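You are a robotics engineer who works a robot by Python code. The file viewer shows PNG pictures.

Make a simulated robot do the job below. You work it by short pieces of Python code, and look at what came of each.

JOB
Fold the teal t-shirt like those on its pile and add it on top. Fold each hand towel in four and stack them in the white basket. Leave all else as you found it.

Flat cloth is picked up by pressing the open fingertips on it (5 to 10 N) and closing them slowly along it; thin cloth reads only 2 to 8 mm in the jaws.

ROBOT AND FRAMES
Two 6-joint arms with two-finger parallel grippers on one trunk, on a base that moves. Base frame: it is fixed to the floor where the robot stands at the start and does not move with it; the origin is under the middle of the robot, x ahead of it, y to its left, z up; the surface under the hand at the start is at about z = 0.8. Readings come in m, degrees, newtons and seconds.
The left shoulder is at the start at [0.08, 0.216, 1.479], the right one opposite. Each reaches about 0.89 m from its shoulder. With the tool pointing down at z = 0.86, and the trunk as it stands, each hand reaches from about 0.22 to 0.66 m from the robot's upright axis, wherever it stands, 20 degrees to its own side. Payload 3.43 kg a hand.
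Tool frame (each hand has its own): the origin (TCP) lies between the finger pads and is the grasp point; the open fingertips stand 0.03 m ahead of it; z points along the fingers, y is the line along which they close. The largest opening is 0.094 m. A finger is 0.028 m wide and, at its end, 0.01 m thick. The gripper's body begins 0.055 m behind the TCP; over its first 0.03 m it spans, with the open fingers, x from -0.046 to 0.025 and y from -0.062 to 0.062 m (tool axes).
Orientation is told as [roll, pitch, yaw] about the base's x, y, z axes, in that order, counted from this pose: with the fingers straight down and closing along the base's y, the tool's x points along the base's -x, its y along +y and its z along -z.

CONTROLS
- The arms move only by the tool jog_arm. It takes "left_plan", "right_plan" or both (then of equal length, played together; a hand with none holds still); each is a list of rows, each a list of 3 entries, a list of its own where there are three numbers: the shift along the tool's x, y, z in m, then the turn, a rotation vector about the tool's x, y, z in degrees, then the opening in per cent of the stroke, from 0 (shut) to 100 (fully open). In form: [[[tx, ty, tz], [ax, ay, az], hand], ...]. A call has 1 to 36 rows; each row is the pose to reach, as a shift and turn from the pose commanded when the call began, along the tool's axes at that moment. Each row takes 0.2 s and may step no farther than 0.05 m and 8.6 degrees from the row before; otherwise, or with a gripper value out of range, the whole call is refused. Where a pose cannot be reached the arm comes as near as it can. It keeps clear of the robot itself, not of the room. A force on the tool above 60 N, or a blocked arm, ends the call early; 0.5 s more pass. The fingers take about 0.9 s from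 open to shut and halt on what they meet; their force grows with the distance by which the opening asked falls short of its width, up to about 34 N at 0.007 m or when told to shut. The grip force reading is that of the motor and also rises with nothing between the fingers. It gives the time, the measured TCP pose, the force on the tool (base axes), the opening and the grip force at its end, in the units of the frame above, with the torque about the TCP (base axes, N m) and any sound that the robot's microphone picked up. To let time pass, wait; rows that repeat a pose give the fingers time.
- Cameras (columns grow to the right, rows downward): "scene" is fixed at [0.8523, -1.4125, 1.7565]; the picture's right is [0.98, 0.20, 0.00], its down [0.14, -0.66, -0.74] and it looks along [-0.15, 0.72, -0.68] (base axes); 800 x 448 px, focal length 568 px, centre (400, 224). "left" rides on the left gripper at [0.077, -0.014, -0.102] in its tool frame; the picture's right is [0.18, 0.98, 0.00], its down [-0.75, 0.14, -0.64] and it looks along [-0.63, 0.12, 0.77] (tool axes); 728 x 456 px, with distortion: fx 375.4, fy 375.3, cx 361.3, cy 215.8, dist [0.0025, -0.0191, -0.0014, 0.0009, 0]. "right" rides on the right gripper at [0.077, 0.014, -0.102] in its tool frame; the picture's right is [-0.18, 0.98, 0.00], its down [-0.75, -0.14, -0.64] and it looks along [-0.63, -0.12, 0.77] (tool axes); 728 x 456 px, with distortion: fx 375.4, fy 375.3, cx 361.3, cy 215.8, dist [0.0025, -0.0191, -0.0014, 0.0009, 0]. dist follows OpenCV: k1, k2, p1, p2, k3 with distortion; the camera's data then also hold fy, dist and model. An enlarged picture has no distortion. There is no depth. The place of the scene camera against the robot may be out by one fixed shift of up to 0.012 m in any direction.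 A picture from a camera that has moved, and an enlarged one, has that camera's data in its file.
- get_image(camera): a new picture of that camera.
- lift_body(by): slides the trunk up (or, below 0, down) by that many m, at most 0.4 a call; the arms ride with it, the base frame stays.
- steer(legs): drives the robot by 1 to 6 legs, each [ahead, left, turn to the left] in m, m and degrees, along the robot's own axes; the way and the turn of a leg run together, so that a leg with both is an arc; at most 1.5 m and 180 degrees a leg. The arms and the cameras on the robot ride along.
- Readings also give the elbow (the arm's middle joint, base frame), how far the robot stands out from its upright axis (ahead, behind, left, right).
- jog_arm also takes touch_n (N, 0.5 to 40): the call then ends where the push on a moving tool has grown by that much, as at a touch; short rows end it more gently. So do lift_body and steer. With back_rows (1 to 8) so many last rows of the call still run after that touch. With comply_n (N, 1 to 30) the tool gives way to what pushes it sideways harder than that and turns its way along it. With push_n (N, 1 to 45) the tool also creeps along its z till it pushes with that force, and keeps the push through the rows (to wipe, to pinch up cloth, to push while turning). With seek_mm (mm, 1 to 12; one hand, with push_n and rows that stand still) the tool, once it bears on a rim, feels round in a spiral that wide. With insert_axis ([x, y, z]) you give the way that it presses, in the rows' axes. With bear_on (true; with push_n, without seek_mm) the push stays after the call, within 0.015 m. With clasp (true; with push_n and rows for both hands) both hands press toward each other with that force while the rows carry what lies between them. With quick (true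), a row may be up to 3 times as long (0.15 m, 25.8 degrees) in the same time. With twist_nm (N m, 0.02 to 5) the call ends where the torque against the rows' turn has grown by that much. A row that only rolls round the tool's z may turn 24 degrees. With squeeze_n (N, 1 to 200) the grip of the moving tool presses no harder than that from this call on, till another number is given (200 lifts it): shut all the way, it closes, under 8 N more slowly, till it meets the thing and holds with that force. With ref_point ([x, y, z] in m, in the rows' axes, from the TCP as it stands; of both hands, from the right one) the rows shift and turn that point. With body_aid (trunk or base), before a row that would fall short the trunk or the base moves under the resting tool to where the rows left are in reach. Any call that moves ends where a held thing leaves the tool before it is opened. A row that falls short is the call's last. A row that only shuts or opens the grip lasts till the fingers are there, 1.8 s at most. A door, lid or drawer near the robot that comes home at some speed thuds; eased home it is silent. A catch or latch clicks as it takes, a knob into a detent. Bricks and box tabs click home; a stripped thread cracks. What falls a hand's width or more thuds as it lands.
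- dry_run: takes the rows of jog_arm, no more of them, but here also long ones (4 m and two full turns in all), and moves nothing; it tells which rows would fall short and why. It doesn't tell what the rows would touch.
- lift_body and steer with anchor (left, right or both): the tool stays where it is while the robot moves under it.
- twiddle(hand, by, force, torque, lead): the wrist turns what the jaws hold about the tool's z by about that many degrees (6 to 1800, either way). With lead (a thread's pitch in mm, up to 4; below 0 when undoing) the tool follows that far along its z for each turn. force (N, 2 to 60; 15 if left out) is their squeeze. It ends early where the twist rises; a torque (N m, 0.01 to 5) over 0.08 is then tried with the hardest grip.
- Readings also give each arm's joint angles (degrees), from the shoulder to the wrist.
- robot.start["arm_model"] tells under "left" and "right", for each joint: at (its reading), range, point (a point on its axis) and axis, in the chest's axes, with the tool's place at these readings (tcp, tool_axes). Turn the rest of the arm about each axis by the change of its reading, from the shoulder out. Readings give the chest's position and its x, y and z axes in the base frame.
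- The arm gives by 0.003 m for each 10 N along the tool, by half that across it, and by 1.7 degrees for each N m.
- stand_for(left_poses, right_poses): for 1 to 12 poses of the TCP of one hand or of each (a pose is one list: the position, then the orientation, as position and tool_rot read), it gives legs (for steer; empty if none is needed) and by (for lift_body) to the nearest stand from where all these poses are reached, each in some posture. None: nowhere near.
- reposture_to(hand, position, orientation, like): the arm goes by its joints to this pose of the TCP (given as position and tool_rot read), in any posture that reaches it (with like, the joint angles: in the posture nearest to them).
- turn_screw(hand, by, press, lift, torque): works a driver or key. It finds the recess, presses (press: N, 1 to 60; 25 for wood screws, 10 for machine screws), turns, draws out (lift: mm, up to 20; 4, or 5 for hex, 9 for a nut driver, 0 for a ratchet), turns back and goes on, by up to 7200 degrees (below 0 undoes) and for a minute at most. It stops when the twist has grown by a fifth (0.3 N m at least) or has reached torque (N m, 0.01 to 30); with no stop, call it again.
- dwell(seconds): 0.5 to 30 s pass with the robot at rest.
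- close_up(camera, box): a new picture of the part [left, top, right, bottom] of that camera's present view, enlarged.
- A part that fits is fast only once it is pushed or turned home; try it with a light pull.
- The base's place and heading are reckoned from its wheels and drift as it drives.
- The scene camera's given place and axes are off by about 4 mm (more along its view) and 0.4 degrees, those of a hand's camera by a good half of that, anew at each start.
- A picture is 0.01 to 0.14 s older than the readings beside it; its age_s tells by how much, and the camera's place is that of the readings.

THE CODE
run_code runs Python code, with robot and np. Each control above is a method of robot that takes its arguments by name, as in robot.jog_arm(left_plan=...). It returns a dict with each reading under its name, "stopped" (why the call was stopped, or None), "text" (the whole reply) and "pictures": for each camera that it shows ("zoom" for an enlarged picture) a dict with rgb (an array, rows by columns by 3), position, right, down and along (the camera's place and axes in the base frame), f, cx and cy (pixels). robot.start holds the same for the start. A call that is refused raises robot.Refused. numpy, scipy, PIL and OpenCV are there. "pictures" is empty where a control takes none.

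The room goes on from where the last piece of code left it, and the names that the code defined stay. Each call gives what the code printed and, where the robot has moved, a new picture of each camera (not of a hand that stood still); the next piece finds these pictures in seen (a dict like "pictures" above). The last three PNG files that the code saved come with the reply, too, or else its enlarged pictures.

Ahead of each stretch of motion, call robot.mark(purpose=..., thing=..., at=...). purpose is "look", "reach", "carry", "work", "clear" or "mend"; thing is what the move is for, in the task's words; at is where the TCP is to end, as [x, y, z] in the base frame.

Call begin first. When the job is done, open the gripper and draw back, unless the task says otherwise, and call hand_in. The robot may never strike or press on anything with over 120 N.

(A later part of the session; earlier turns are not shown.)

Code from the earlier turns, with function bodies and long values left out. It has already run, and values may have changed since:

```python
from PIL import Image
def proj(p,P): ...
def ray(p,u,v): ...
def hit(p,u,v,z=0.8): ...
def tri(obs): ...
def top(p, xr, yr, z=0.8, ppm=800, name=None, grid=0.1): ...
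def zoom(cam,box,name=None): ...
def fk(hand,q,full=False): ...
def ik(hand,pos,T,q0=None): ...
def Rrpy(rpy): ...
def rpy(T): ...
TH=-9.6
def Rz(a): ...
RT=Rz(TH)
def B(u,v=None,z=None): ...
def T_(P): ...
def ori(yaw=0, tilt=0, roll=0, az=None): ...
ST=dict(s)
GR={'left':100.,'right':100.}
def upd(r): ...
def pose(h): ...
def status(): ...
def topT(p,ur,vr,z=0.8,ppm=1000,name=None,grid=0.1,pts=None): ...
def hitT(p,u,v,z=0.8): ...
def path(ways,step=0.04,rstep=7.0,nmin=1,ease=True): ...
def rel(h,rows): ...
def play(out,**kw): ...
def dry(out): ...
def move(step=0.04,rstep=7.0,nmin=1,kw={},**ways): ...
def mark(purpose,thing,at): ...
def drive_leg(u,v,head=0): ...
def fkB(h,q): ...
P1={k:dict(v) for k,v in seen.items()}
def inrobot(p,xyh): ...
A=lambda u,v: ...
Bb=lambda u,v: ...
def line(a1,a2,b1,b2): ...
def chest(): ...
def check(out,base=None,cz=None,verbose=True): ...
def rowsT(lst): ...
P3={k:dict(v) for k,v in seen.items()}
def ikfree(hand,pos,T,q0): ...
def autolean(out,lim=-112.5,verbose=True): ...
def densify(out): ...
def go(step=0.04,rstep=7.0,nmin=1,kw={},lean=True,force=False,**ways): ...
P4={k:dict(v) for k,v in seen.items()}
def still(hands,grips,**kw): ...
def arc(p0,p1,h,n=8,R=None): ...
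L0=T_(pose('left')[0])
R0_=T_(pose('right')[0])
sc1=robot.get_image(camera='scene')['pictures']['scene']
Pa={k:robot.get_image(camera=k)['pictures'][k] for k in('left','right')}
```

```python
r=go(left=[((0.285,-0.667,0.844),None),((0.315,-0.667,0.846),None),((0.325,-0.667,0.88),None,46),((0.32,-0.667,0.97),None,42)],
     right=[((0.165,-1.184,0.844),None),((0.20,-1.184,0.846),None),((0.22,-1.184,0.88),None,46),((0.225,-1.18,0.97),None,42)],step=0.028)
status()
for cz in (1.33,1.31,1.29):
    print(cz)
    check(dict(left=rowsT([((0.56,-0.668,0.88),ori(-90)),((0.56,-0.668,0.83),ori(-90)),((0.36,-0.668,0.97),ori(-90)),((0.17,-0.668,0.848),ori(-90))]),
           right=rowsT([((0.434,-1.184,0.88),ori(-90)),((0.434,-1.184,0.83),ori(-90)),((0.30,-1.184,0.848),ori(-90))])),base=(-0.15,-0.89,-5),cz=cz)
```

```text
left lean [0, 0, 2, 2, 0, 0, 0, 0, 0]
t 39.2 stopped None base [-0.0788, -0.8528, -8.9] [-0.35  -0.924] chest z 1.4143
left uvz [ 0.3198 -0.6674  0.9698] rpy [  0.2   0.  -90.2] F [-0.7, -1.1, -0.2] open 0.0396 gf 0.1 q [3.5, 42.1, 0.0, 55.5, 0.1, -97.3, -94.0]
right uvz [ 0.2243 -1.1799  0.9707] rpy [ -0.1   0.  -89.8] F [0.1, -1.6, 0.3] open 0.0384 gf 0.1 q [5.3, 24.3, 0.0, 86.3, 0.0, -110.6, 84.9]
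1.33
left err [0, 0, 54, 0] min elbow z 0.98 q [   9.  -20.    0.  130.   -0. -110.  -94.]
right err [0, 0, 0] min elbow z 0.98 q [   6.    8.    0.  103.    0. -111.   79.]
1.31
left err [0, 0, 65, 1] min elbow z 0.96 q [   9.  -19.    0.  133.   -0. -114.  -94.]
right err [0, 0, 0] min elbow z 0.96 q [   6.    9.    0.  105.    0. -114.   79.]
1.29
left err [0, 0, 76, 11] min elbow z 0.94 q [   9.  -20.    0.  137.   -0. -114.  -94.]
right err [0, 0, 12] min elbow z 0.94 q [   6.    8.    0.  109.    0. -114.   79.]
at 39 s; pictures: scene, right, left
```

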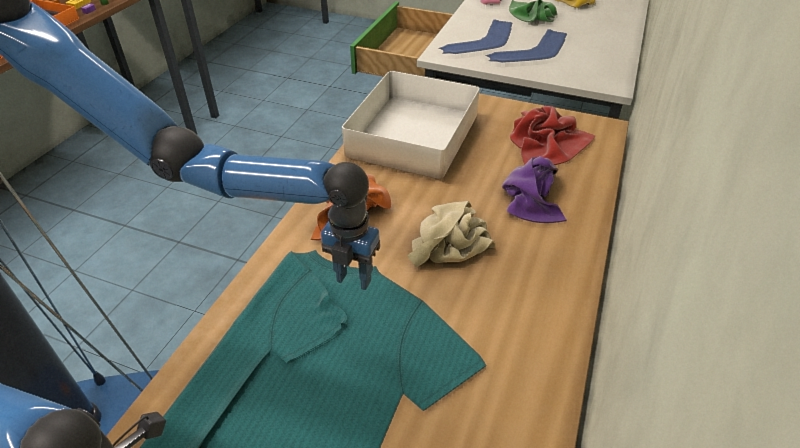

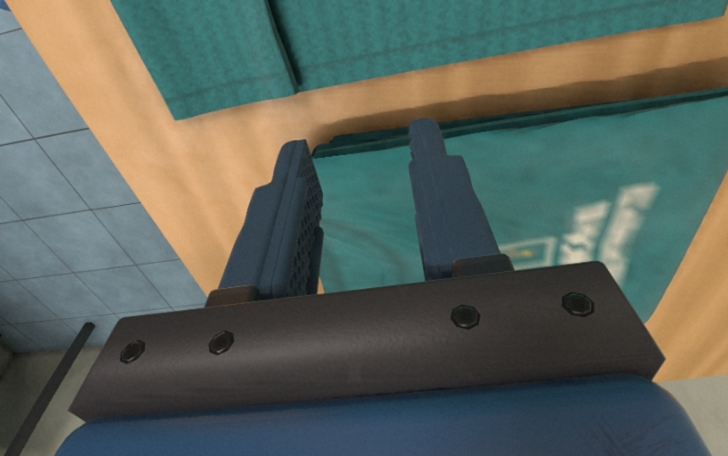

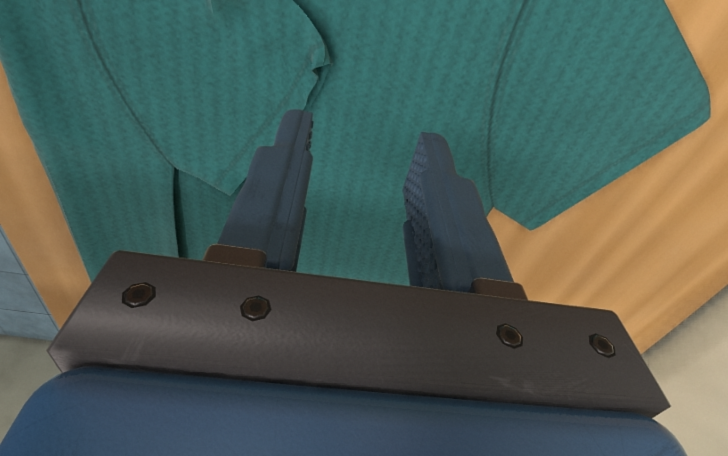

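```python
print('far tip (left cam)',hitT(seen['left'],711,113,0.803).round(3))
mark('reach','teal t-shirt',(0.56,-0.668,0.89))
leg=drive_leg(-0.155,-0.90,-4); print(leg)
r=upd(robot.steer(legs=[leg])); print(r['stopped'])
if not r['stopped']:
    r=upd(robot.lift_body(by=-0.082))
status()
```

```text
far tip (left cam) [ 0.595 -0.663  0.803]
[0.1947, 0.0298, -4.7]
None
t 43.2 stopped None base [0.1119, -0.8596, -14.2] [-0.161 -0.899] chest z 1.3323
left uvz [ 0.5282 -0.7027  0.8889] rpy [  0.2   0.  -95. ] F [0.1, -1.4, 1.9] open 0.0396 gf 0.0 q [3.4, 42.2, 0.0, 55.5, 0.1, -97.4, -94.0]
right uvz [ 0.3902 -1.2055  0.8896] rpy [  0.    0.  -94.7] F [0.0, -1.1, 1.6] open 0.0384 gf 0.0 q [5.3, 24.4, 0.0, 86.2, 0.0, -110.6, 84.9]
at 43 s; pictures: scene, right, left
```

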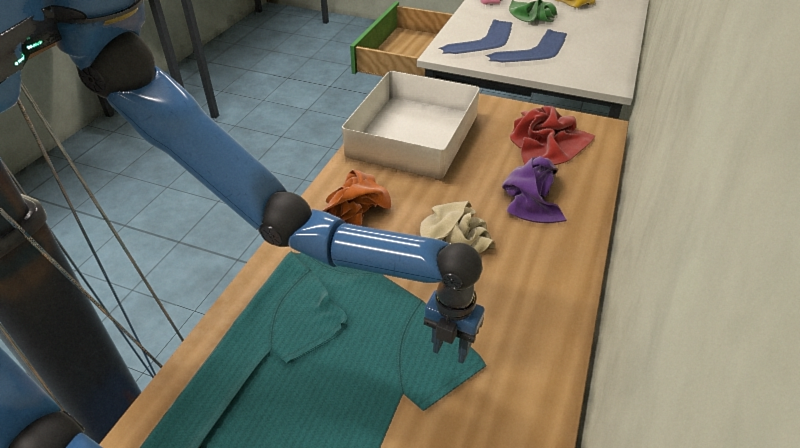

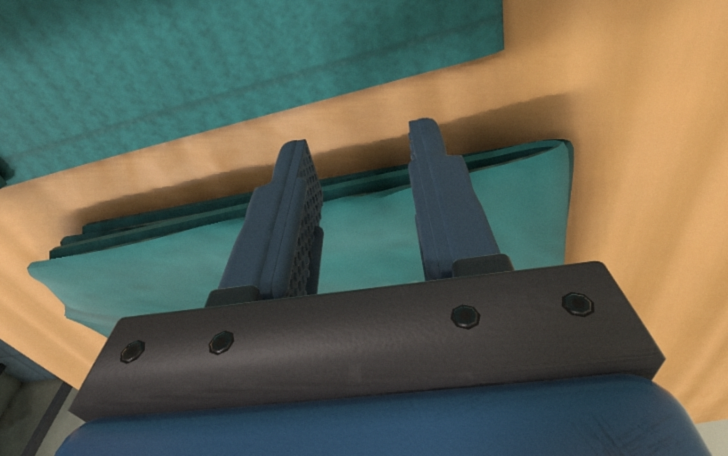

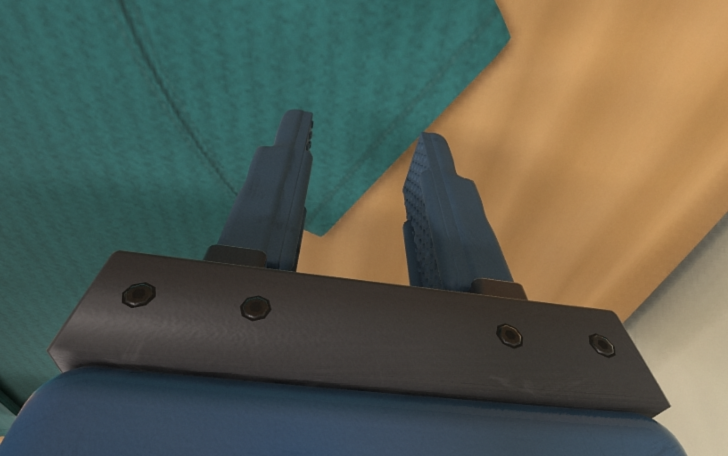

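```python
tip=hitT(seen['left'],511,37,0.803); hc=hitT(seen['right'],504,50,0.803); print(tip.round(4),hc.round(4), hitT(seen['right'],0,188,0.803))
def pinch(hands,shift=None,n=9,push=7,pre=3):
    # press, then close slowly; shift = table-frame displacement during the closing
    a={}
    for h in hands:
        p,R=pose(h); g0=GR[h]; d=R.T@(RT@np.array(shift[h] if shift else [0,0,0],float))
        rows=[[[0,0,0],[0,0,0],float(g0)] for _ in range(pre)]
        for k in range(1,n+1): rows.append([(d*k/n).round(5).tolist(),[0,0,0],float(round(g0*(1-k/n),1))])
        rows.append([d.round(5).tolist(),[0,0,0],0.0])
        a[h+'_plan']=rows; GR[h]=0.
    r=upd(robot.jog_arm(**a,push_n=push))
    if r['stopped']: print('STOP:',r['stopped'])
    return r
pl=np.array([tip[0]-0.035,tip[1]-0.002,0.835]); pr=np.array([hc[0]-0.031,hc[1]+0.017,0.835])
r=go(left=[(pl+[-0.005,0,0.025],ori(-90)),(pl,None)],right=[(pr+[-0.005,0,0.025],ori(-90)),(pr,None)],step=0.025)
status()
mark('work','teal t-shirt',pl+[-0.016,0,0])
r=pinch(['left','right'],dict(left=[-0.016,0,0],right=[-0.016,0,0]),pre=5)
status()
```

```text
[ 0.5961 -0.6664  0.803 ] [ 0.4631 -1.2011  0.803 ] [ 0.15735159 -1.20115529  0.803     ]
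left lean [0, 0, 0, 0, 2]
t 45.2 stopped None base [0.1119, -0.8596, -14.2] [-0.161 -0.899] chest z 1.3323
left uvz [ 0.5605 -0.6685  0.8342] rpy [  1.7   0.  -90. ] F [-1.3, -1.2, 1.8] open 0.0396 gf 0.0 q [6.6, 57.1, 0.0, 16.0, 0.0, -71.4, -92.2]
right uvz [ 0.4319 -1.1842  0.8342] rpy [  0.1   0.1 -90.1] F [-0.1, -1.3, 2.1] open 0.0384 gf 0.0 q [2.3, 29.8, 0.0, 67.5, 0.1, -97.2, 83.3]
t 48.6 stopped None base [0.1119, -0.8596, -14.2] [-0.161 -0.899] chest z 1.3334
left uvz [ 0.5462 -0.6683  0.8328] rpy [  2.3   0.1 -90. ] F [0.6, -0.4, 7.0] open 0.0026 gf 6.6 q [6.7, 47.3, 0.0, 35.4, 0.0, -80.3, -92.3]
right uvz [ 0.4175 -1.1846  0.8332] rpy [  0.3  -0.1 -90. ] F [3.0, 0.8, 6.8] open 0.0043 gf 34.4 q [2.5, 27.0, 0.0, 71.6, 0.0, -98.3, 83.1]
at 49 s; pictures: scene, right, left
```

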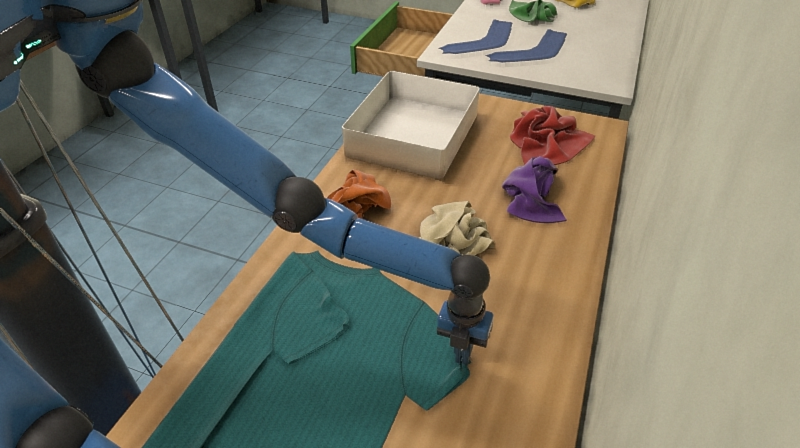

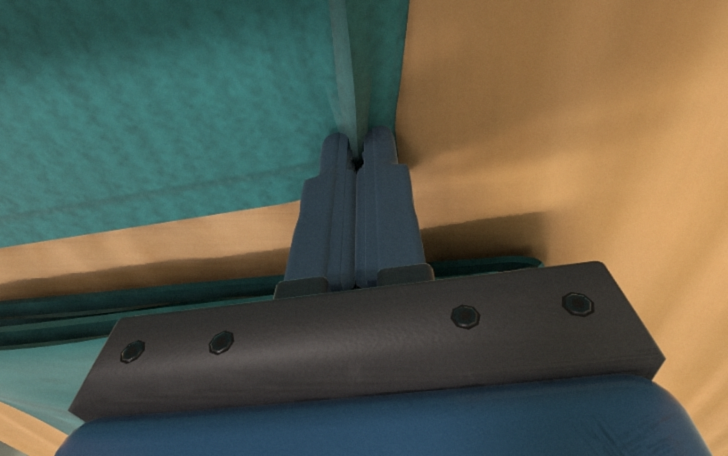

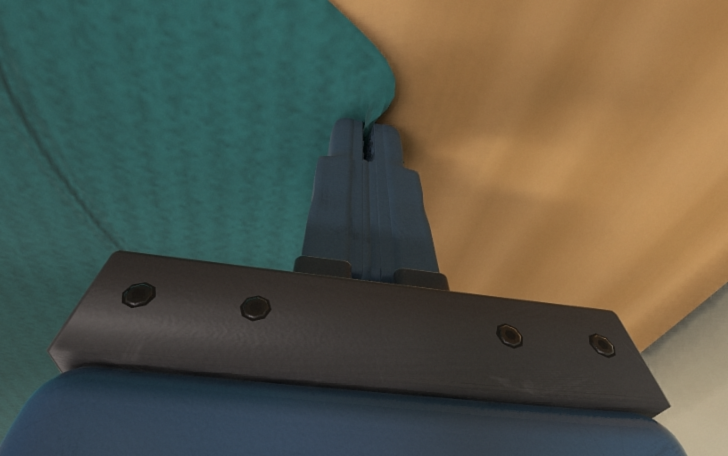

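```python
zoom('left',[290,70,450,190],'z1.png'); zoom('scene',[400,320,520,420],'z2.png')
topT(seen['scene'],(-0.1,0.7),(-1.1,-0.3),z=0.804,ppm=1100,name='top.png',grid=0.05);
```

```text
at 49 s; pictures: z1.png, z2.png, top.png
```

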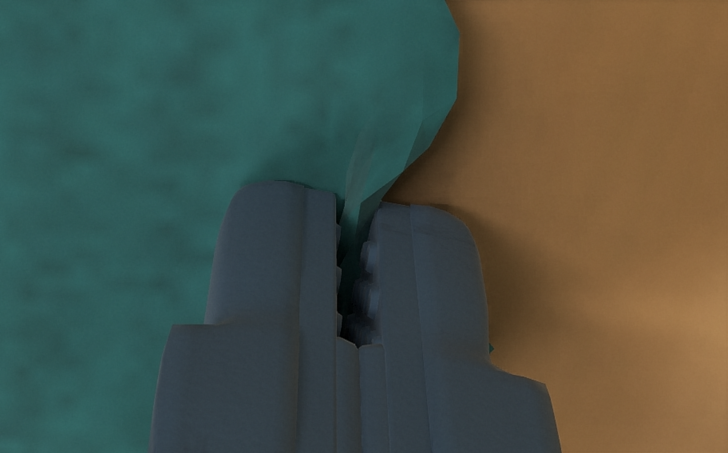

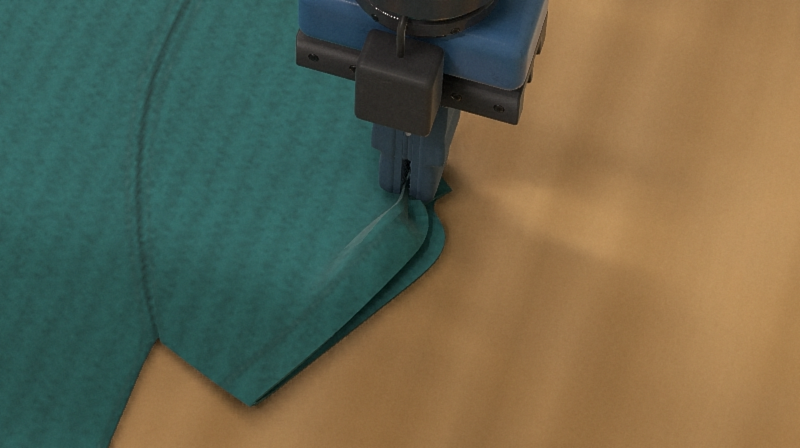

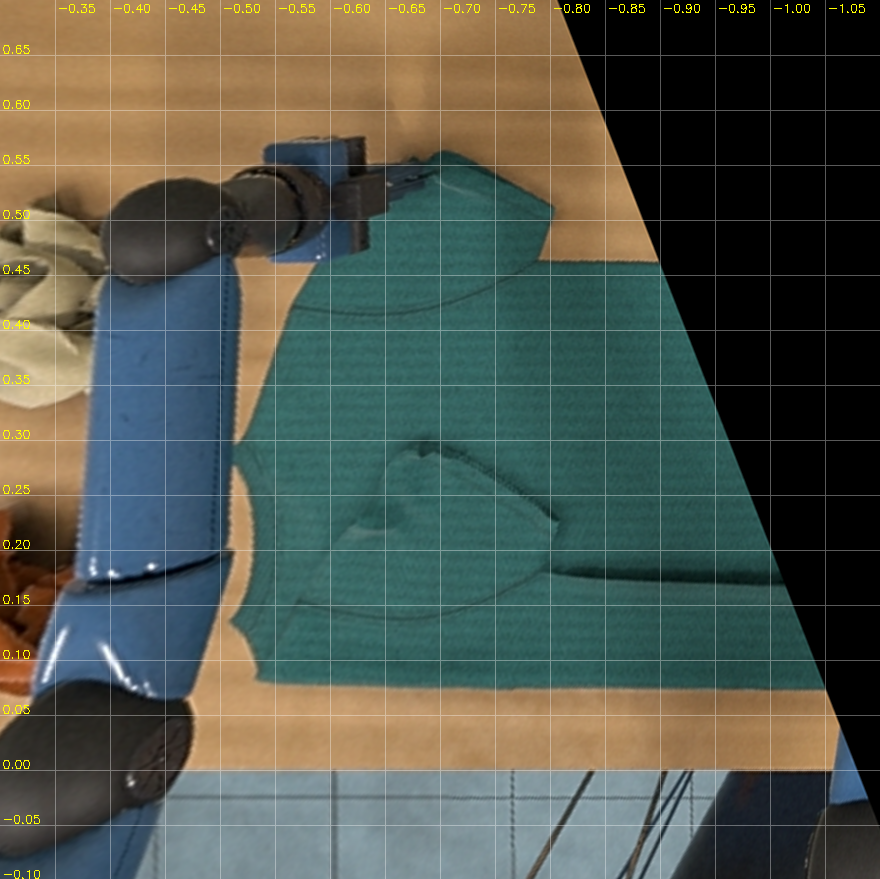

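```python
L0=T_(pose('left')[0]);R0_=T_(pose('right')[0])
mark('work','teal t-shirt',(0.191,-0.668,0.849))
r=go(left=arc(L0,(0.191,-0.668,0.849),0.115,R=ori(-90)),right=arc(R0_,(0.3175,-1.1846,0.846),0.04,R=ori(-90)),step=0.03)
status()
sc1=robot.get_image(camera='scene')['pictures']['scene']
topT(sc1,(-0.1,0.7),(-1.1,-0.3),z=0.806,ppm=1100,name='top.png',grid=0.05);
```

```text
left lean [0, 0, 0, 0, 0, 7, 12, 15, 17, 17, 18, 17, 14, 11, 7, 1, 0]
t 53.1 stopped None base [0.1119, -0.8596, -14.2] [-0.161 -0.899] chest z 1.3334
left uvz [ 0.1905 -0.6674  0.848 ] rpy [ -0.3   0.  -90. ] F [-1.2, -2.1, 3.5] open 0.0024 gf 6.7 q [9.9, -14.3, 0.0, 125.4, -0.1, -111.4, -95.5]
right uvz [ 0.3165 -1.184   0.8436] rpy [ -0.5  -0.2 -90. ] F [-0.6, -0.5, 2.8] open 0.0043 gf 34.0 q [4.0, 11.1, 0.0, 97.1, -0.3, -108.6, 81.5]
at 53 s; pictures: scene, right, left, top.png
```

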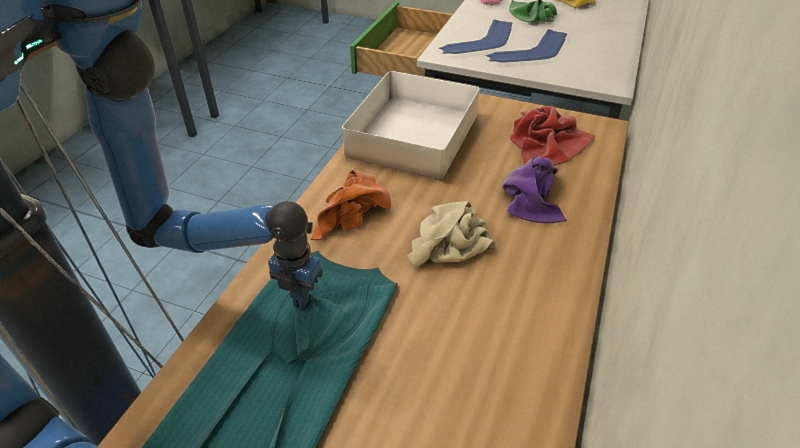

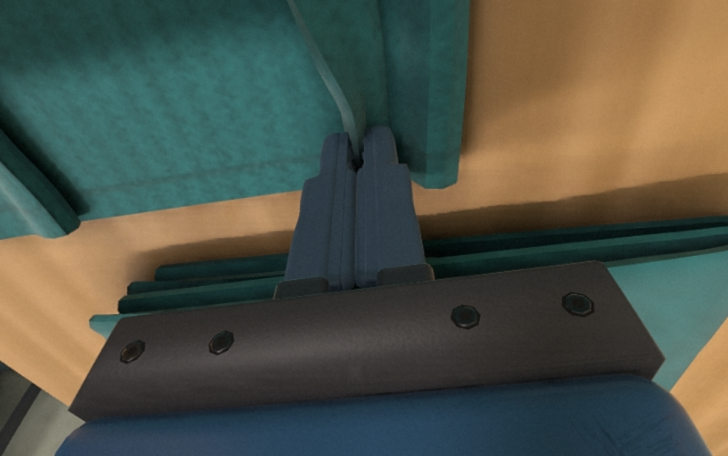

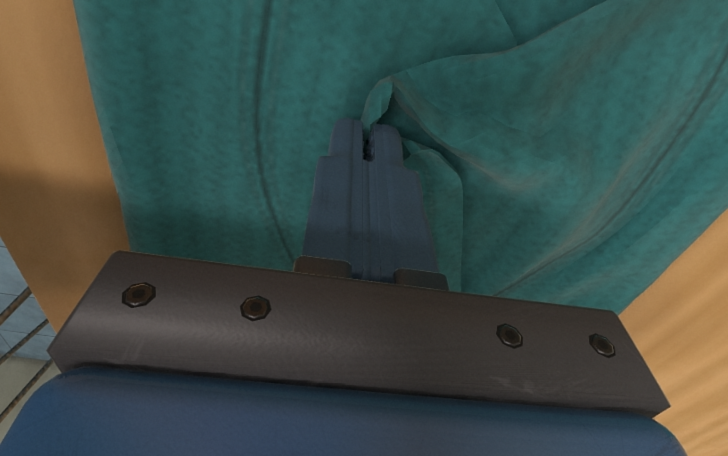

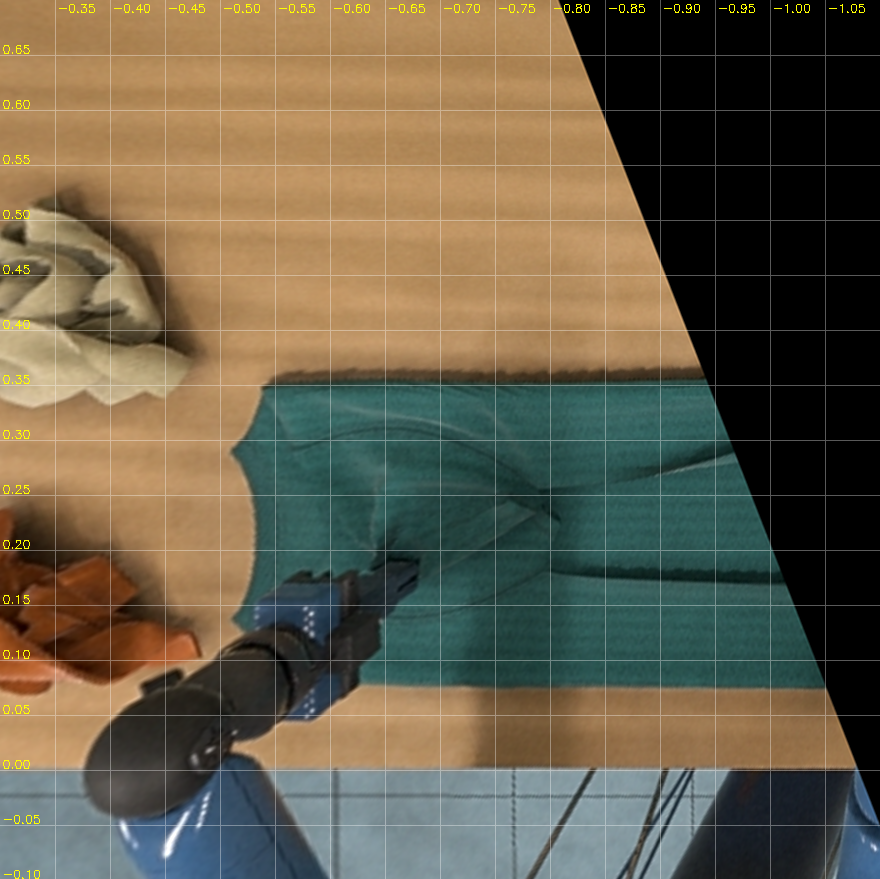

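```python
mark('clear','teal t-shirt',(0.12,-0.667,0.90))
r=still(['left','right'],[50])
r=go(left=[((0.16,-0.667,0.848),None),((0.128,-0.667,0.850),None),((0.118,-0.667,0.885),None)],
     right=[((0.275,-1.184,0.843),None),((0.232,-1.184,0.845),None),((0.225,-1.18,0.895),None)],step=0.028)
status()
for base,cz in (((-0.21,-0.90,35),1.38),((-0.21,-0.90,35),1.35),((-0.22,-0.90,45),1.38)):
    print(base,cz)
    check(dict(left=rowsT([((0.10,-0.578,0.90),ori(0)),((0.10,-0.578,0.83),ori(0)),((0.10,-0.65,0.93),ori(0)),((0.10,-0.72,0.85),ori(0))]),
           right=rowsT([((0.335,-0.578,0.90),ori(0)),((0.335,-0.578,0.83),ori(0)),((0.335,-0.65,0.93),ori(0)),((0.335,-0.72,0.85),ori(0))])),base=base,cz=cz)
```

```text
left lean [0, 0, 0, 0, 0, 2]
right lean [0, 0, 0, 0, 5, 8]
t 56.0 stopped None base [0.1144, -0.866, -13.8] [-0.158 -0.905] chest z 1.3334
left uvz [ 0.1175 -0.6678  0.8852] rpy [  2.    0.2 -90. ] F [-2.5, -0.9, 0.2] open 0.047 gf 0.1 q [12.2, -26.6, 0.0, 141.0, 0.1, -112.4, -97.7]
right uvz [ 0.2248 -1.1801  0.8957] rpy [  7.6  -1.4 -90.1] F [1.6, 0.1, 0.9] open 0.0466 gf 0.1 q [5.8, -4.7, 0.0, 125.3, -0.1, -112.9, 79.8]
(-0.21, -0.9, 35) 1.38
left err [0, 0, 10, 0] min elbow z 1.02 q [ -42.    3.    0.  100.    0. -103.    7.]
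right err [0, 0, 0, 0] min elbow z 1.05 q [ -6.  19.   0.  79.   0. -98.  41.]
(-0.21, -0.9, 35) 1.35
left err [9, 0, 27, 0] min elbow z 0.99 q [ -42.    3.    0.  105.    0. -108.    7.]
right err [0, 0, 0, 0] min elbow z 1.02 q [  -6.   19.    0.   84.    0. -103.   41.]
(-0.22, -0.9, 45) 1.38
left err [0, 0, 3, 0] min elbow z 1.03 q [ -49.   10.    0.   91.    0. -101.    4.]
right err [0, 0, 0, 0] min elbow z 1.04 q [   6.   14.    0.   86.    0. -100.   39.]
at 56 s; pictures: scene, right, left
```

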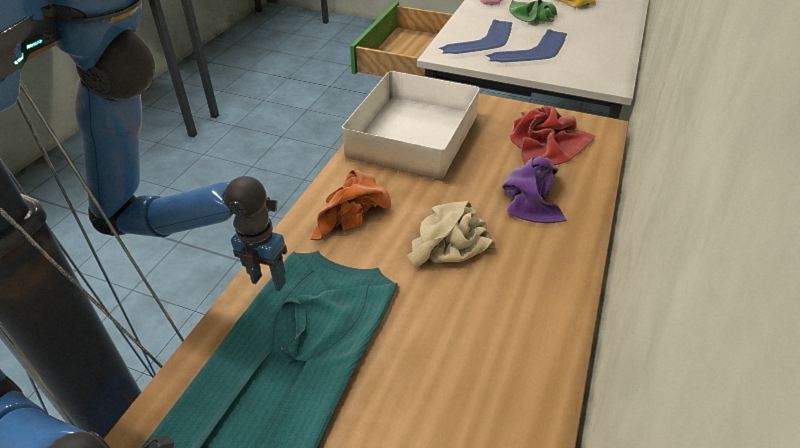

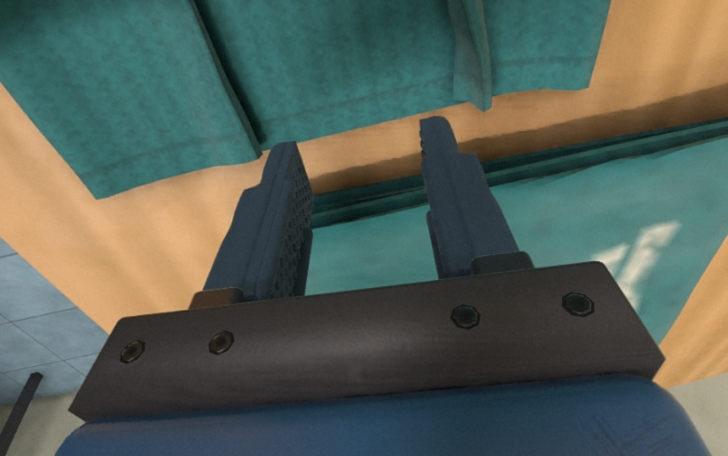

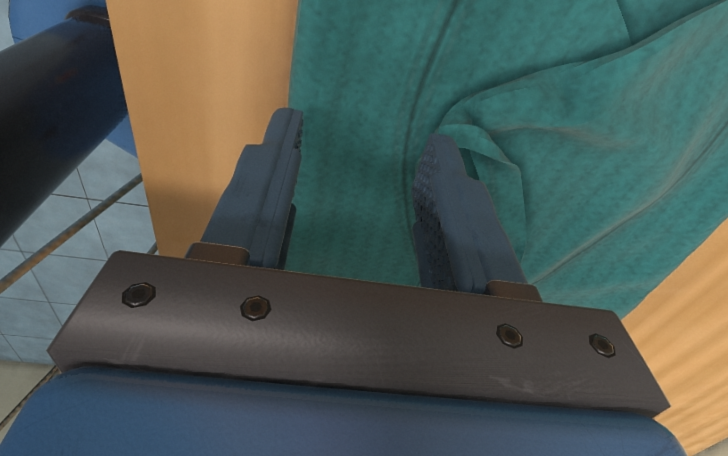

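```python
zoom('scene',[150,240,410,448],'z1.png'); zoom('right',[380,0,620,150],'z2.png')
topT(seen['scene'],(-0.0,0.45),(-1.05,-0.45),z=0.806,ppm=1500,name='top.png',grid=0.05);
for uv in [(96,199),(262,160),(456,98),(487,110),(588,89)]: print(hitT(seen['right'],*uv,0.806).round(3))
```

```text
[ 0.076 -1.206  0.806]
[ 0.175 -1.206  0.806]
[ 0.289 -1.197  0.806]
[ 0.306 -1.209  0.806]
[ 0.365 -1.21   0.806]
at 57 s; pictures: z1.png, z2.png, top.png
```

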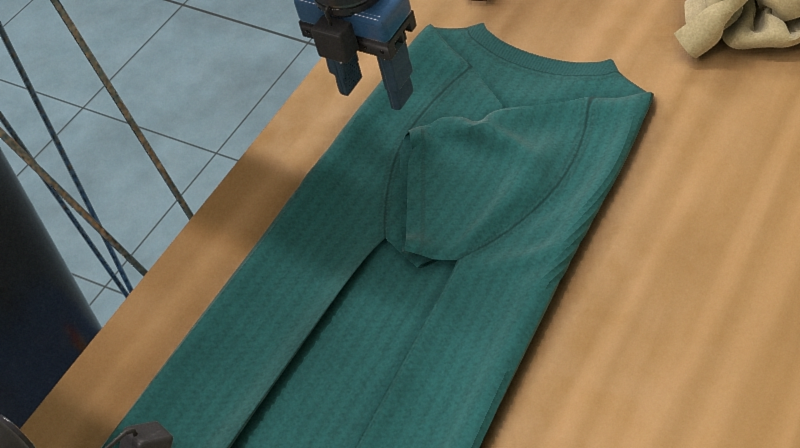

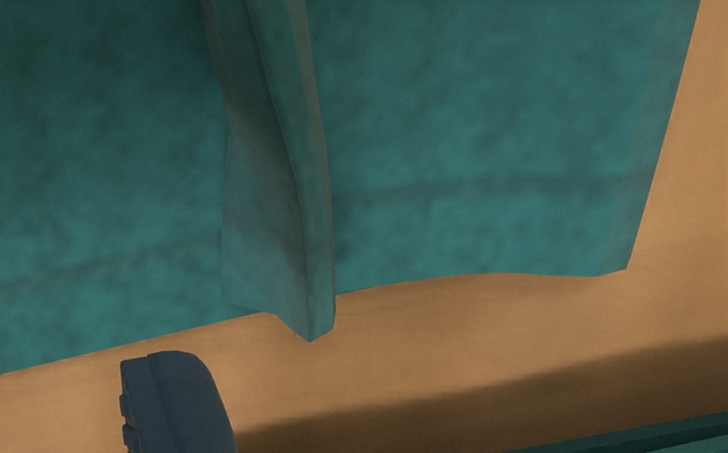

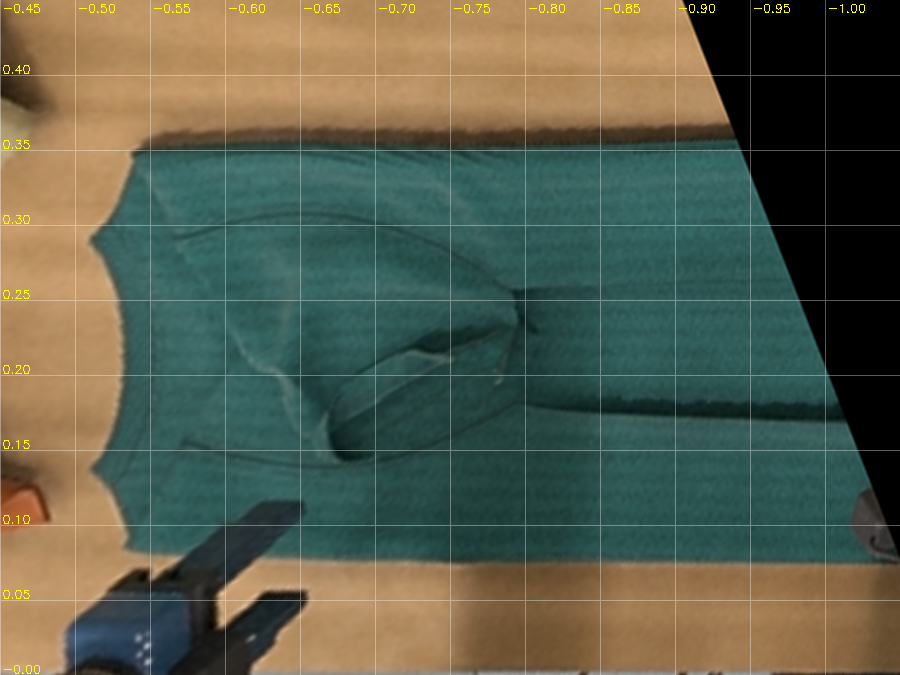

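```python
for uv in [(30,106),(140,147)]: print('floor/wall',hitT(P1['right'],*uv,0.0).round(2))
for uv in [(10,75),(290,165)]: print('floor/wall',hitT(P3['right'],*uv,0.0).round(2))
topT(P4['left'],(-0.6,0.2),(-1.35,-0.55),z=0.25,ppm=700,name='top.png')
# probe stands near the right end
for v in (-1.2,-1.45,-1.6):
  for u in (0.45,0.55):
    r=robot.stand_for(left_poses=[[*B(u,v,0.83),*rpy(ori(0,0))]],right_poses=[[*B(u,v-0.3,0.83),*rpy(ori(0,0))]]); 
    x,y,h=ST['robot x, y, heading']; p=np.array([x,y,0.])
    if r['legs'] is not None:
        for l in r['legs']: p=p+Rz(h)@np.array([l[0],l[1],0]); h+=l[2]
    print(u,v,r['legs'],r['by'],T_(p).round(2),h-TH)
```

```text
floor/wall [-0.44 -2.61  0.  ]
floor/wall [-0.04 -2.63  0.  ]
floor/wall [-0.27 -2.72  0.  ]
floor/wall [ 0.74 -2.63  0.  ]
0.45 -1.2 [[0.075, -0.45, 0.0]] 0.0 [-0.12 -1.36  0.  ] -4.200000000000001
0.55 -1.2 None None [-0.16 -0.9   0.  ] -4.200000000000001
0.45 -1.45 [[0.075, -0.45, 0.0]] -0.1 [-0.12 -1.36  0.  ] -4.200000000000001
0.55 -1.45 [[0.525, -1.05, 0.0], [0.0, 0.0, 30.0]] 0.0 [ 0.29 -1.99  0.  ] 25.799999999999997
0.45 -1.6 [[0.3, -1.125, 0.0], [0.0, 0.0, 15.0]] 0.0 [ 0.06 -2.05  0.  ] 10.799999999999999
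0.55 -1.6 [[0.525, -1.05, 0.0], [0.0, 0.0, 15.0]] 0.0 [ 0.29 -1.99  0.  ] 10.799999999999999
at 57 s; pictures: scene, top.png
```

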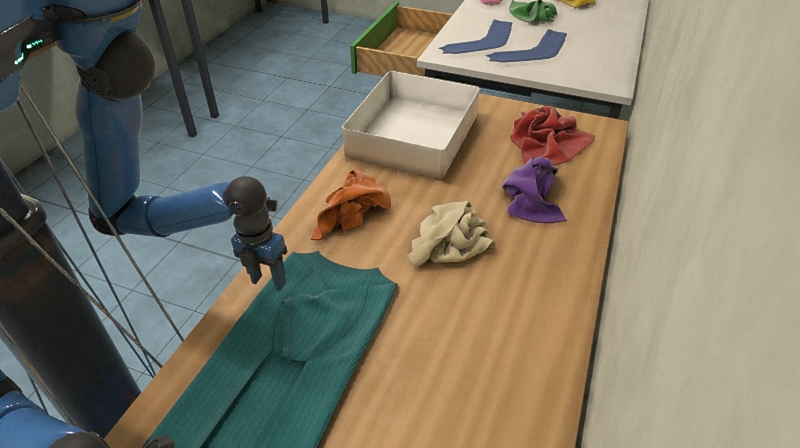

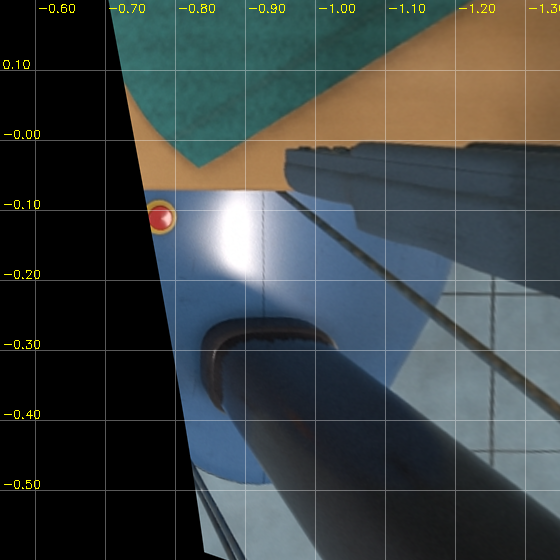

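```python
mark('reach','teal t-shirt',(0.105,-1.171,0.90))
r=upd(robot.lift_body(by=0.04))
leg=drive_leg(-0.225,-1.37,45); print(leg)
r=upd(robot.steer(legs=[leg])); print(r['stopped'])
status()
```

```text
[-0.2324, -0.4253, 49.2]
None
t 61.7 stopped None base [-0.0333, -1.2995, 35.3] [-0.231 -1.357] chest z 1.3719
left uvz [-0.2262 -0.994   0.9248] rpy [  1.8   0.1 -40.7] F [-0.4, -1.2, 0.4] open 0.047 gf 0.1 q [12.2, -26.4, 0.0, 141.2, 0.1, -112.8, -97.8]
right uvz [ 0.2319 -1.247   0.9352] rpy [  7.4  -1.5 -40.8] F [1.3, -1.5, -0.1] open 0.0466 gf 0.1 q [5.7, -4.6, 0.0, 125.4, -0.1, -113.2, 79.8]
at 62 s; pictures: scene, right, left
```

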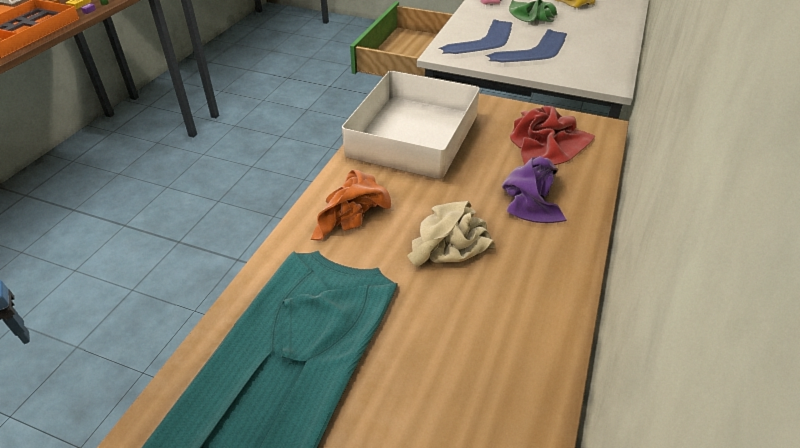

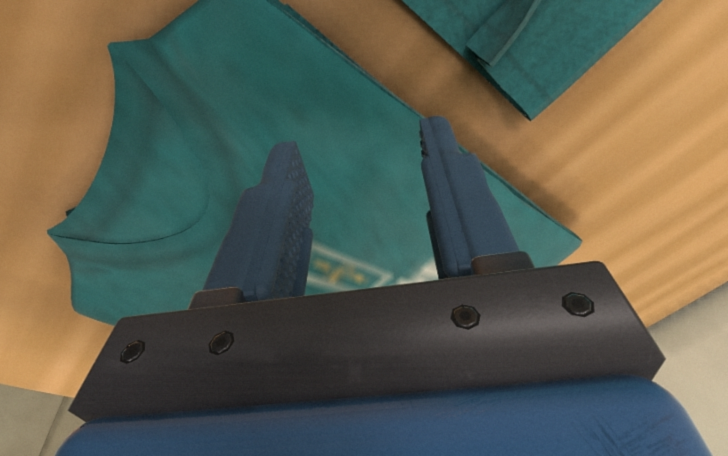

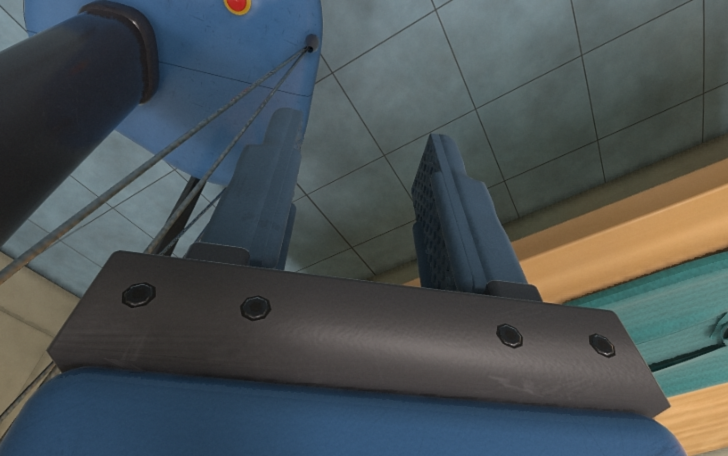

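```python
print(hitT(seen['right'],530,120,0.806).round(3), hitT(seen['right'],660,0,0.806).round(3), hitT(seen['right'],405,0,0.806).round(3))
P5={k:dict(v) for k,v in seen.items()}
r=go(left=[((0.105,-1.168,0.885),ori(0),54)],right=[((0.338,-1.168,0.885),ori(0),54)])
status()
```

```text
[ 0.367 -1.194  0.806] [ 0.368 -1.096  0.806] [ 0.243 -1.193  0.806]
left lean [0, 0, 1, 1, 2, 2, 2, 0, 0, 0, 0]
right lean [1, 0, 0, 0, 0, 0, 0, 0, 0, 0, 0]
t 64.5 stopped None base [-0.0332, -1.2998, 35.3] [-0.231 -1.357] chest z 1.3719
left uvz [ 0.1052 -1.1695  0.8856] rpy [ 0.2 -0.1  0. ] F [1.1, -0.7, 1.6] open 0.0499 gf 0.2 q [-47.8, 13.0, 0.0, 95.1, -0.2, -108.0, 2.8]
right uvz [ 0.338  -1.1691  0.8849] rpy [-0.1 -0.1 -0.2] F [-0.2, 1.3, 1.3] open 0.0497 gf 0.1 q [6.4, 17.3, 0.0, 88.9, -0.1, -106.1, 38.6]
at 64 s; pictures: scene, right, left
```

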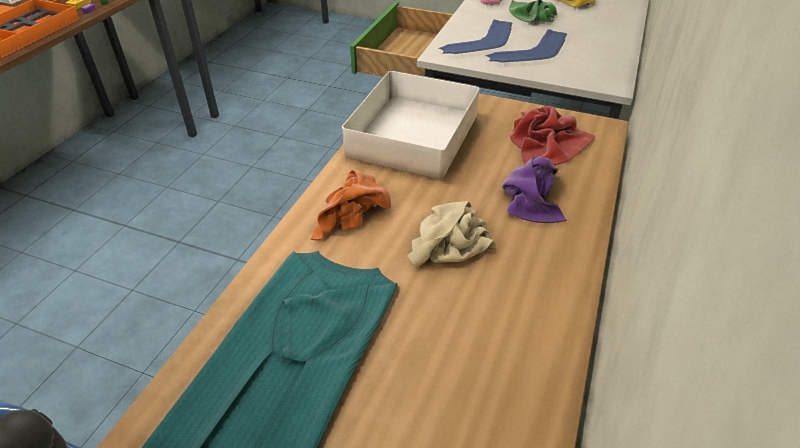

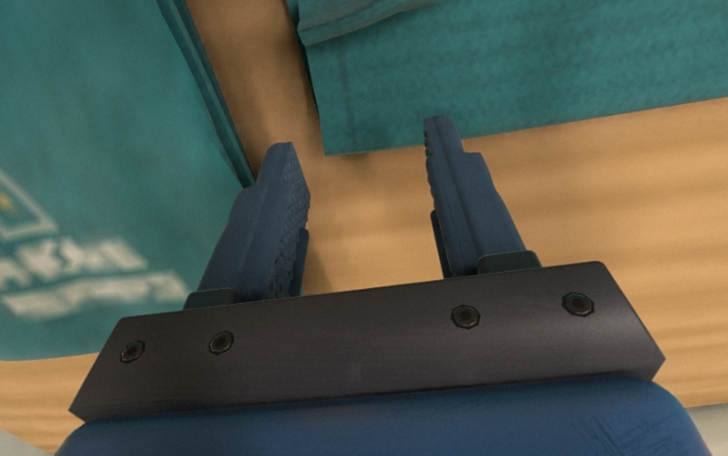

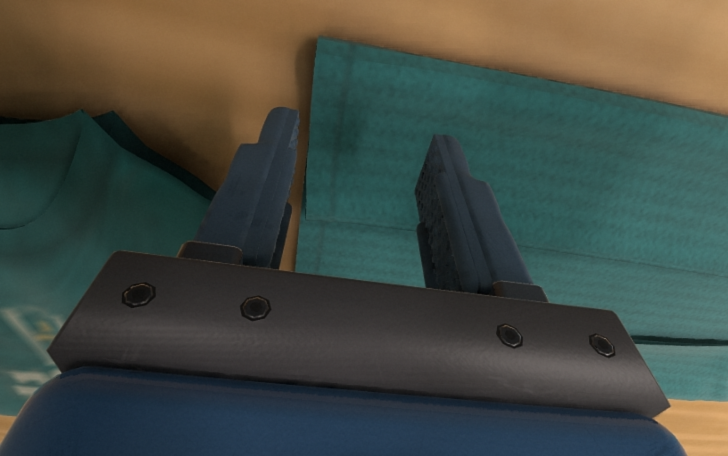

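```python
cl=hitT(seen['left'],317,38,0.807); cr=hitT(seen['right'],325,155,0.807); print(cl.round(4),cr.round(4),hitT(seen['left'],728,116,0.807).round(3),hitT(seen['right'],728,98,0.807).round(3))
pl=np.array([cl[0]+0.026,cl[1]+0.037,0.839]); pr=np.array([cr[0]-0.026,cr[1]+0.037,0.839])
r=go(left=[(pl,ori(0))],right=[(pr,ori(0))],step=0.025)
status()
mark('work','teal t-shirt',pl+[0,0.02,0])
r=pinch(['left','right'],dict(left=[0,0.021,0],right=[0,0.021,0]),pre=6,n=11,push=8)
status()
```

```text
[ 0.0794 -1.1943  0.807 ] [ 0.364  -1.1946  0.807 ] [ 0.077 -0.98   0.807] [ 0.37  -0.988  0.807]
t 65.5 stopped None base [-0.0332, -1.2998, 35.3] [-0.231 -1.357] chest z 1.372
left uvz [ 0.1053 -1.1568  0.8382] rpy [ 0.1 -0.1 -0.1] F [0.4, -1.8, 2.1] open 0.0499 gf 0.0 q [-46.0, 11.9, 0.0, 88.0, -0.1, -99.8, 1.1]
right uvz [ 0.3382 -1.1572  0.8398] rpy [0.1 0.1 0.1] F [0.0, -0.3, 2.0] open 0.0497 gf 0.0 q [5.3, 17.9, 0.0, 79.9, 0.2, -97.8, 39.4]
t 69.5 stopped None base [-0.0332, -1.2999, 35.3] [-0.231 -1.357] chest z 1.3719
left uvz [ 0.1049 -1.1377  0.835 ] rpy [-0.3 -0.1 -0.3] F [-0.5, -3.5, 8.6] open 0.0082 gf 17.9 q [-43.2, 12.0, 0.0, 87.2, 0.4, -99.2, -1.9]
right uvz [ 0.3377 -1.1376  0.8355] rpy [-0.  -0.3  0. ] F [-0.3, -1.0, 6.8] open 0.0079 gf 18.9 q [3.4, 20.2, 0.0, 75.6, -0.1, -95.7, 41.4]
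at 70 s; pictures: scene, right, left
```

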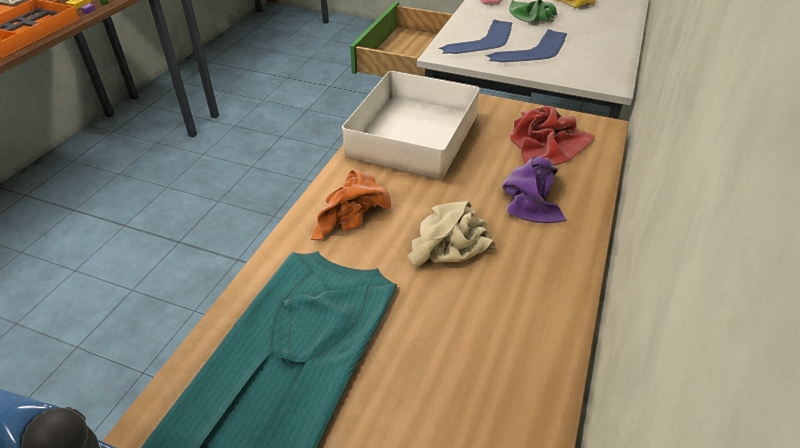

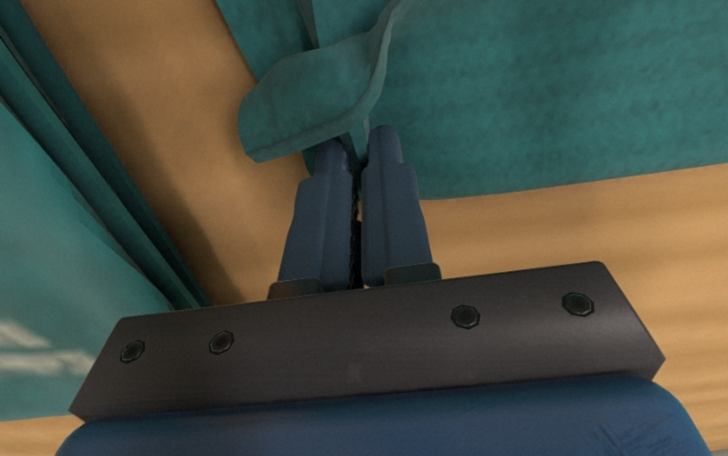

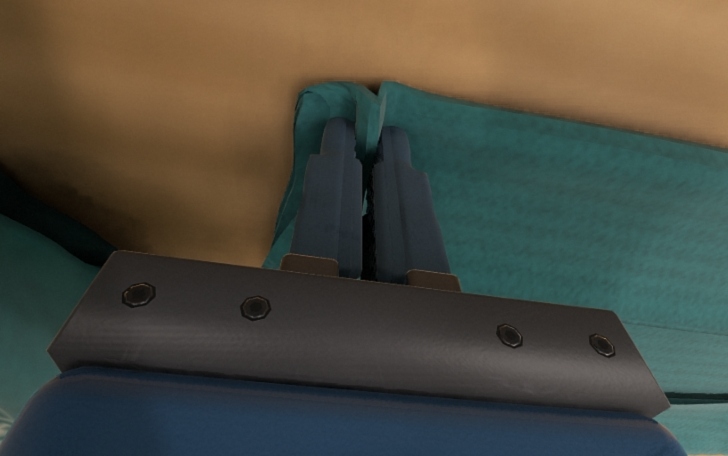

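```python
L0=T_(pose('left')[0]);R0_=T_(pose('right')[0])
mark('work','teal t-shirt',(0.105,-0.587,0.856))
r=go(left=[(L0+[0,0.02,0.06],ori(0)),(L0+[0,0.09,0.15],None)],right=[(R0_+[0,0.02,0.06],ori(0)),(R0_+[0,0.09,0.15],None)],step=0.03)
status()
def slide(du,dv):
    h=ST['robot x, y, heading'][2]; d=Rz(-h)@RT@np.array([du,dv,0.])
    r=upd(robot.steer(legs=[[round(float(d[0]),4),round(float(d[1]),4),0]]))
    if r['stopped']: print('STOP',r['stopped'])
    return r
r=slide(0,0.375); status()
```

```text
left lean [0, 0, 0, 4, 8, 12, 14]
right lean [0, 0, 0, 0, 0, 2, 2]
t 72.8 stopped None base [-0.0332, -1.2998, 35.3] [-0.231 -1.357] chest z 1.3719
left uvz [ 0.1046 -1.047   0.9818] rpy [  3.4 -13.3  -0.2] F [1.1, -2.5, -0.1] open 0.0079 gf 17.1 q [-31.8, 12.3, 0.0, 113.4, -0.4, -112.0, -13.0]
right uvz [ 0.3394 -1.0473  0.9819] rpy [ 1.9 -1.   0. ] F [-0.1, -0.6, 0.1] open 0.0077 gf 18.3 q [-3.5, 33.6, 0.0, 80.7, 0.5, -112.1, 48.4]
t 76.1 stopped None base [0.0304, -0.9308, 35.1] [-0.23  -0.983] chest z 1.3719
left uvz [ 0.1038 -0.6735  0.9823] rpy [  3.5 -13.3   0. ] F [0.7, -2.1, 0.5] open 0.0079 gf 17.2 q [-31.8, 12.3, 0.0, 113.4, -0.3, -112.0, -13.0]
right uvz [ 0.3381 -0.6726  0.9824] rpy [ 1.9 -1.   0.2] F [-0.2, -2.4, -0.3] open 0.0077 gf 18.4 q [-3.5, 33.5, 0.0, 80.7, 0.5, -112.2, 48.5]
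at 76 s; pictures: scene, right, left
```

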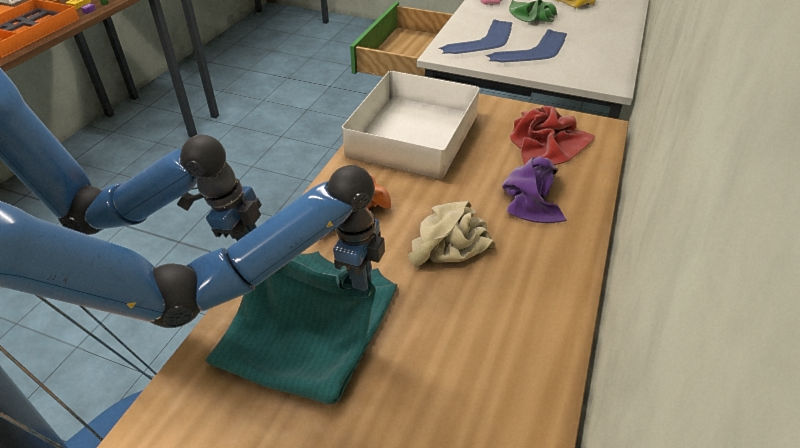

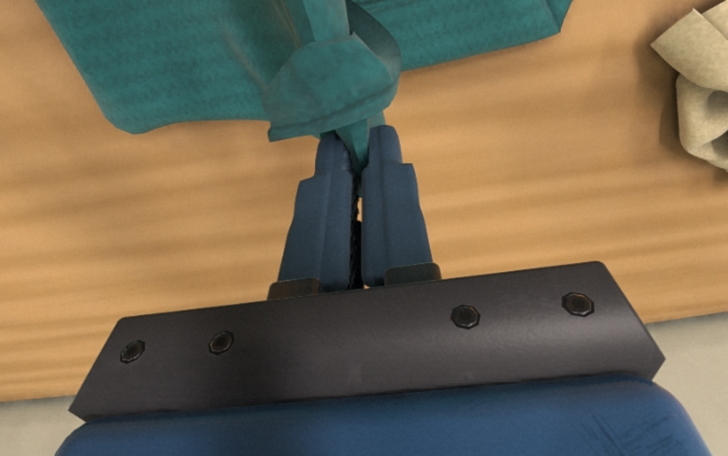

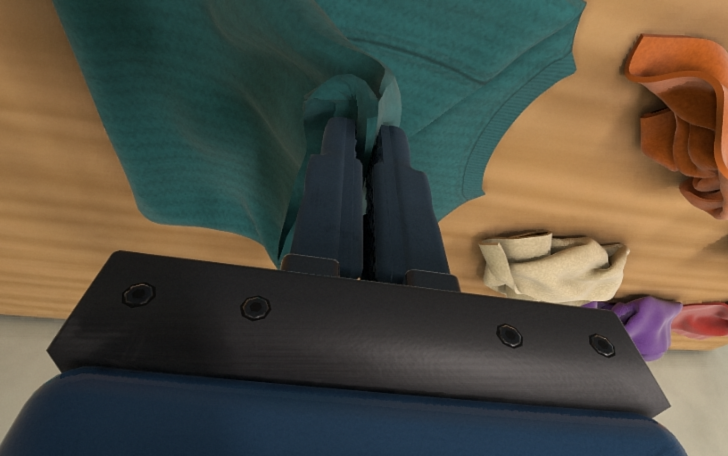

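```python
print('far shoulder',hitT(seen['right'],560,33,0.806).round(3))
print('near shoulder',hitT(seen['left'],586,3,0.805).round(3),'collar',hitT(seen['left'],576,72,0.804).round(3),hitT(seen['left'],485,194,0.804).round(3))
print('scene',hitT(seen['scene'],397,283,0.806).round(3),hitT(seen['scene'],379,268,0.804).round(3))
print('fold far',hitT(seen['right'],135,133,0.81).round(3))
```

```text
far shoulder [ 0.36  -0.529  0.806]
near shoulder [ 0.091 -0.521  0.805] collar [ 0.139 -0.494  0.804] [ 0.289 -0.497  0.804]
scene [ 0.349 -0.538  0.806] [ 0.293 -0.509  0.804]
fold far [ 0.371 -0.854  0.81 ]
at 76 s; pictures: none, as the robot has not moved
```

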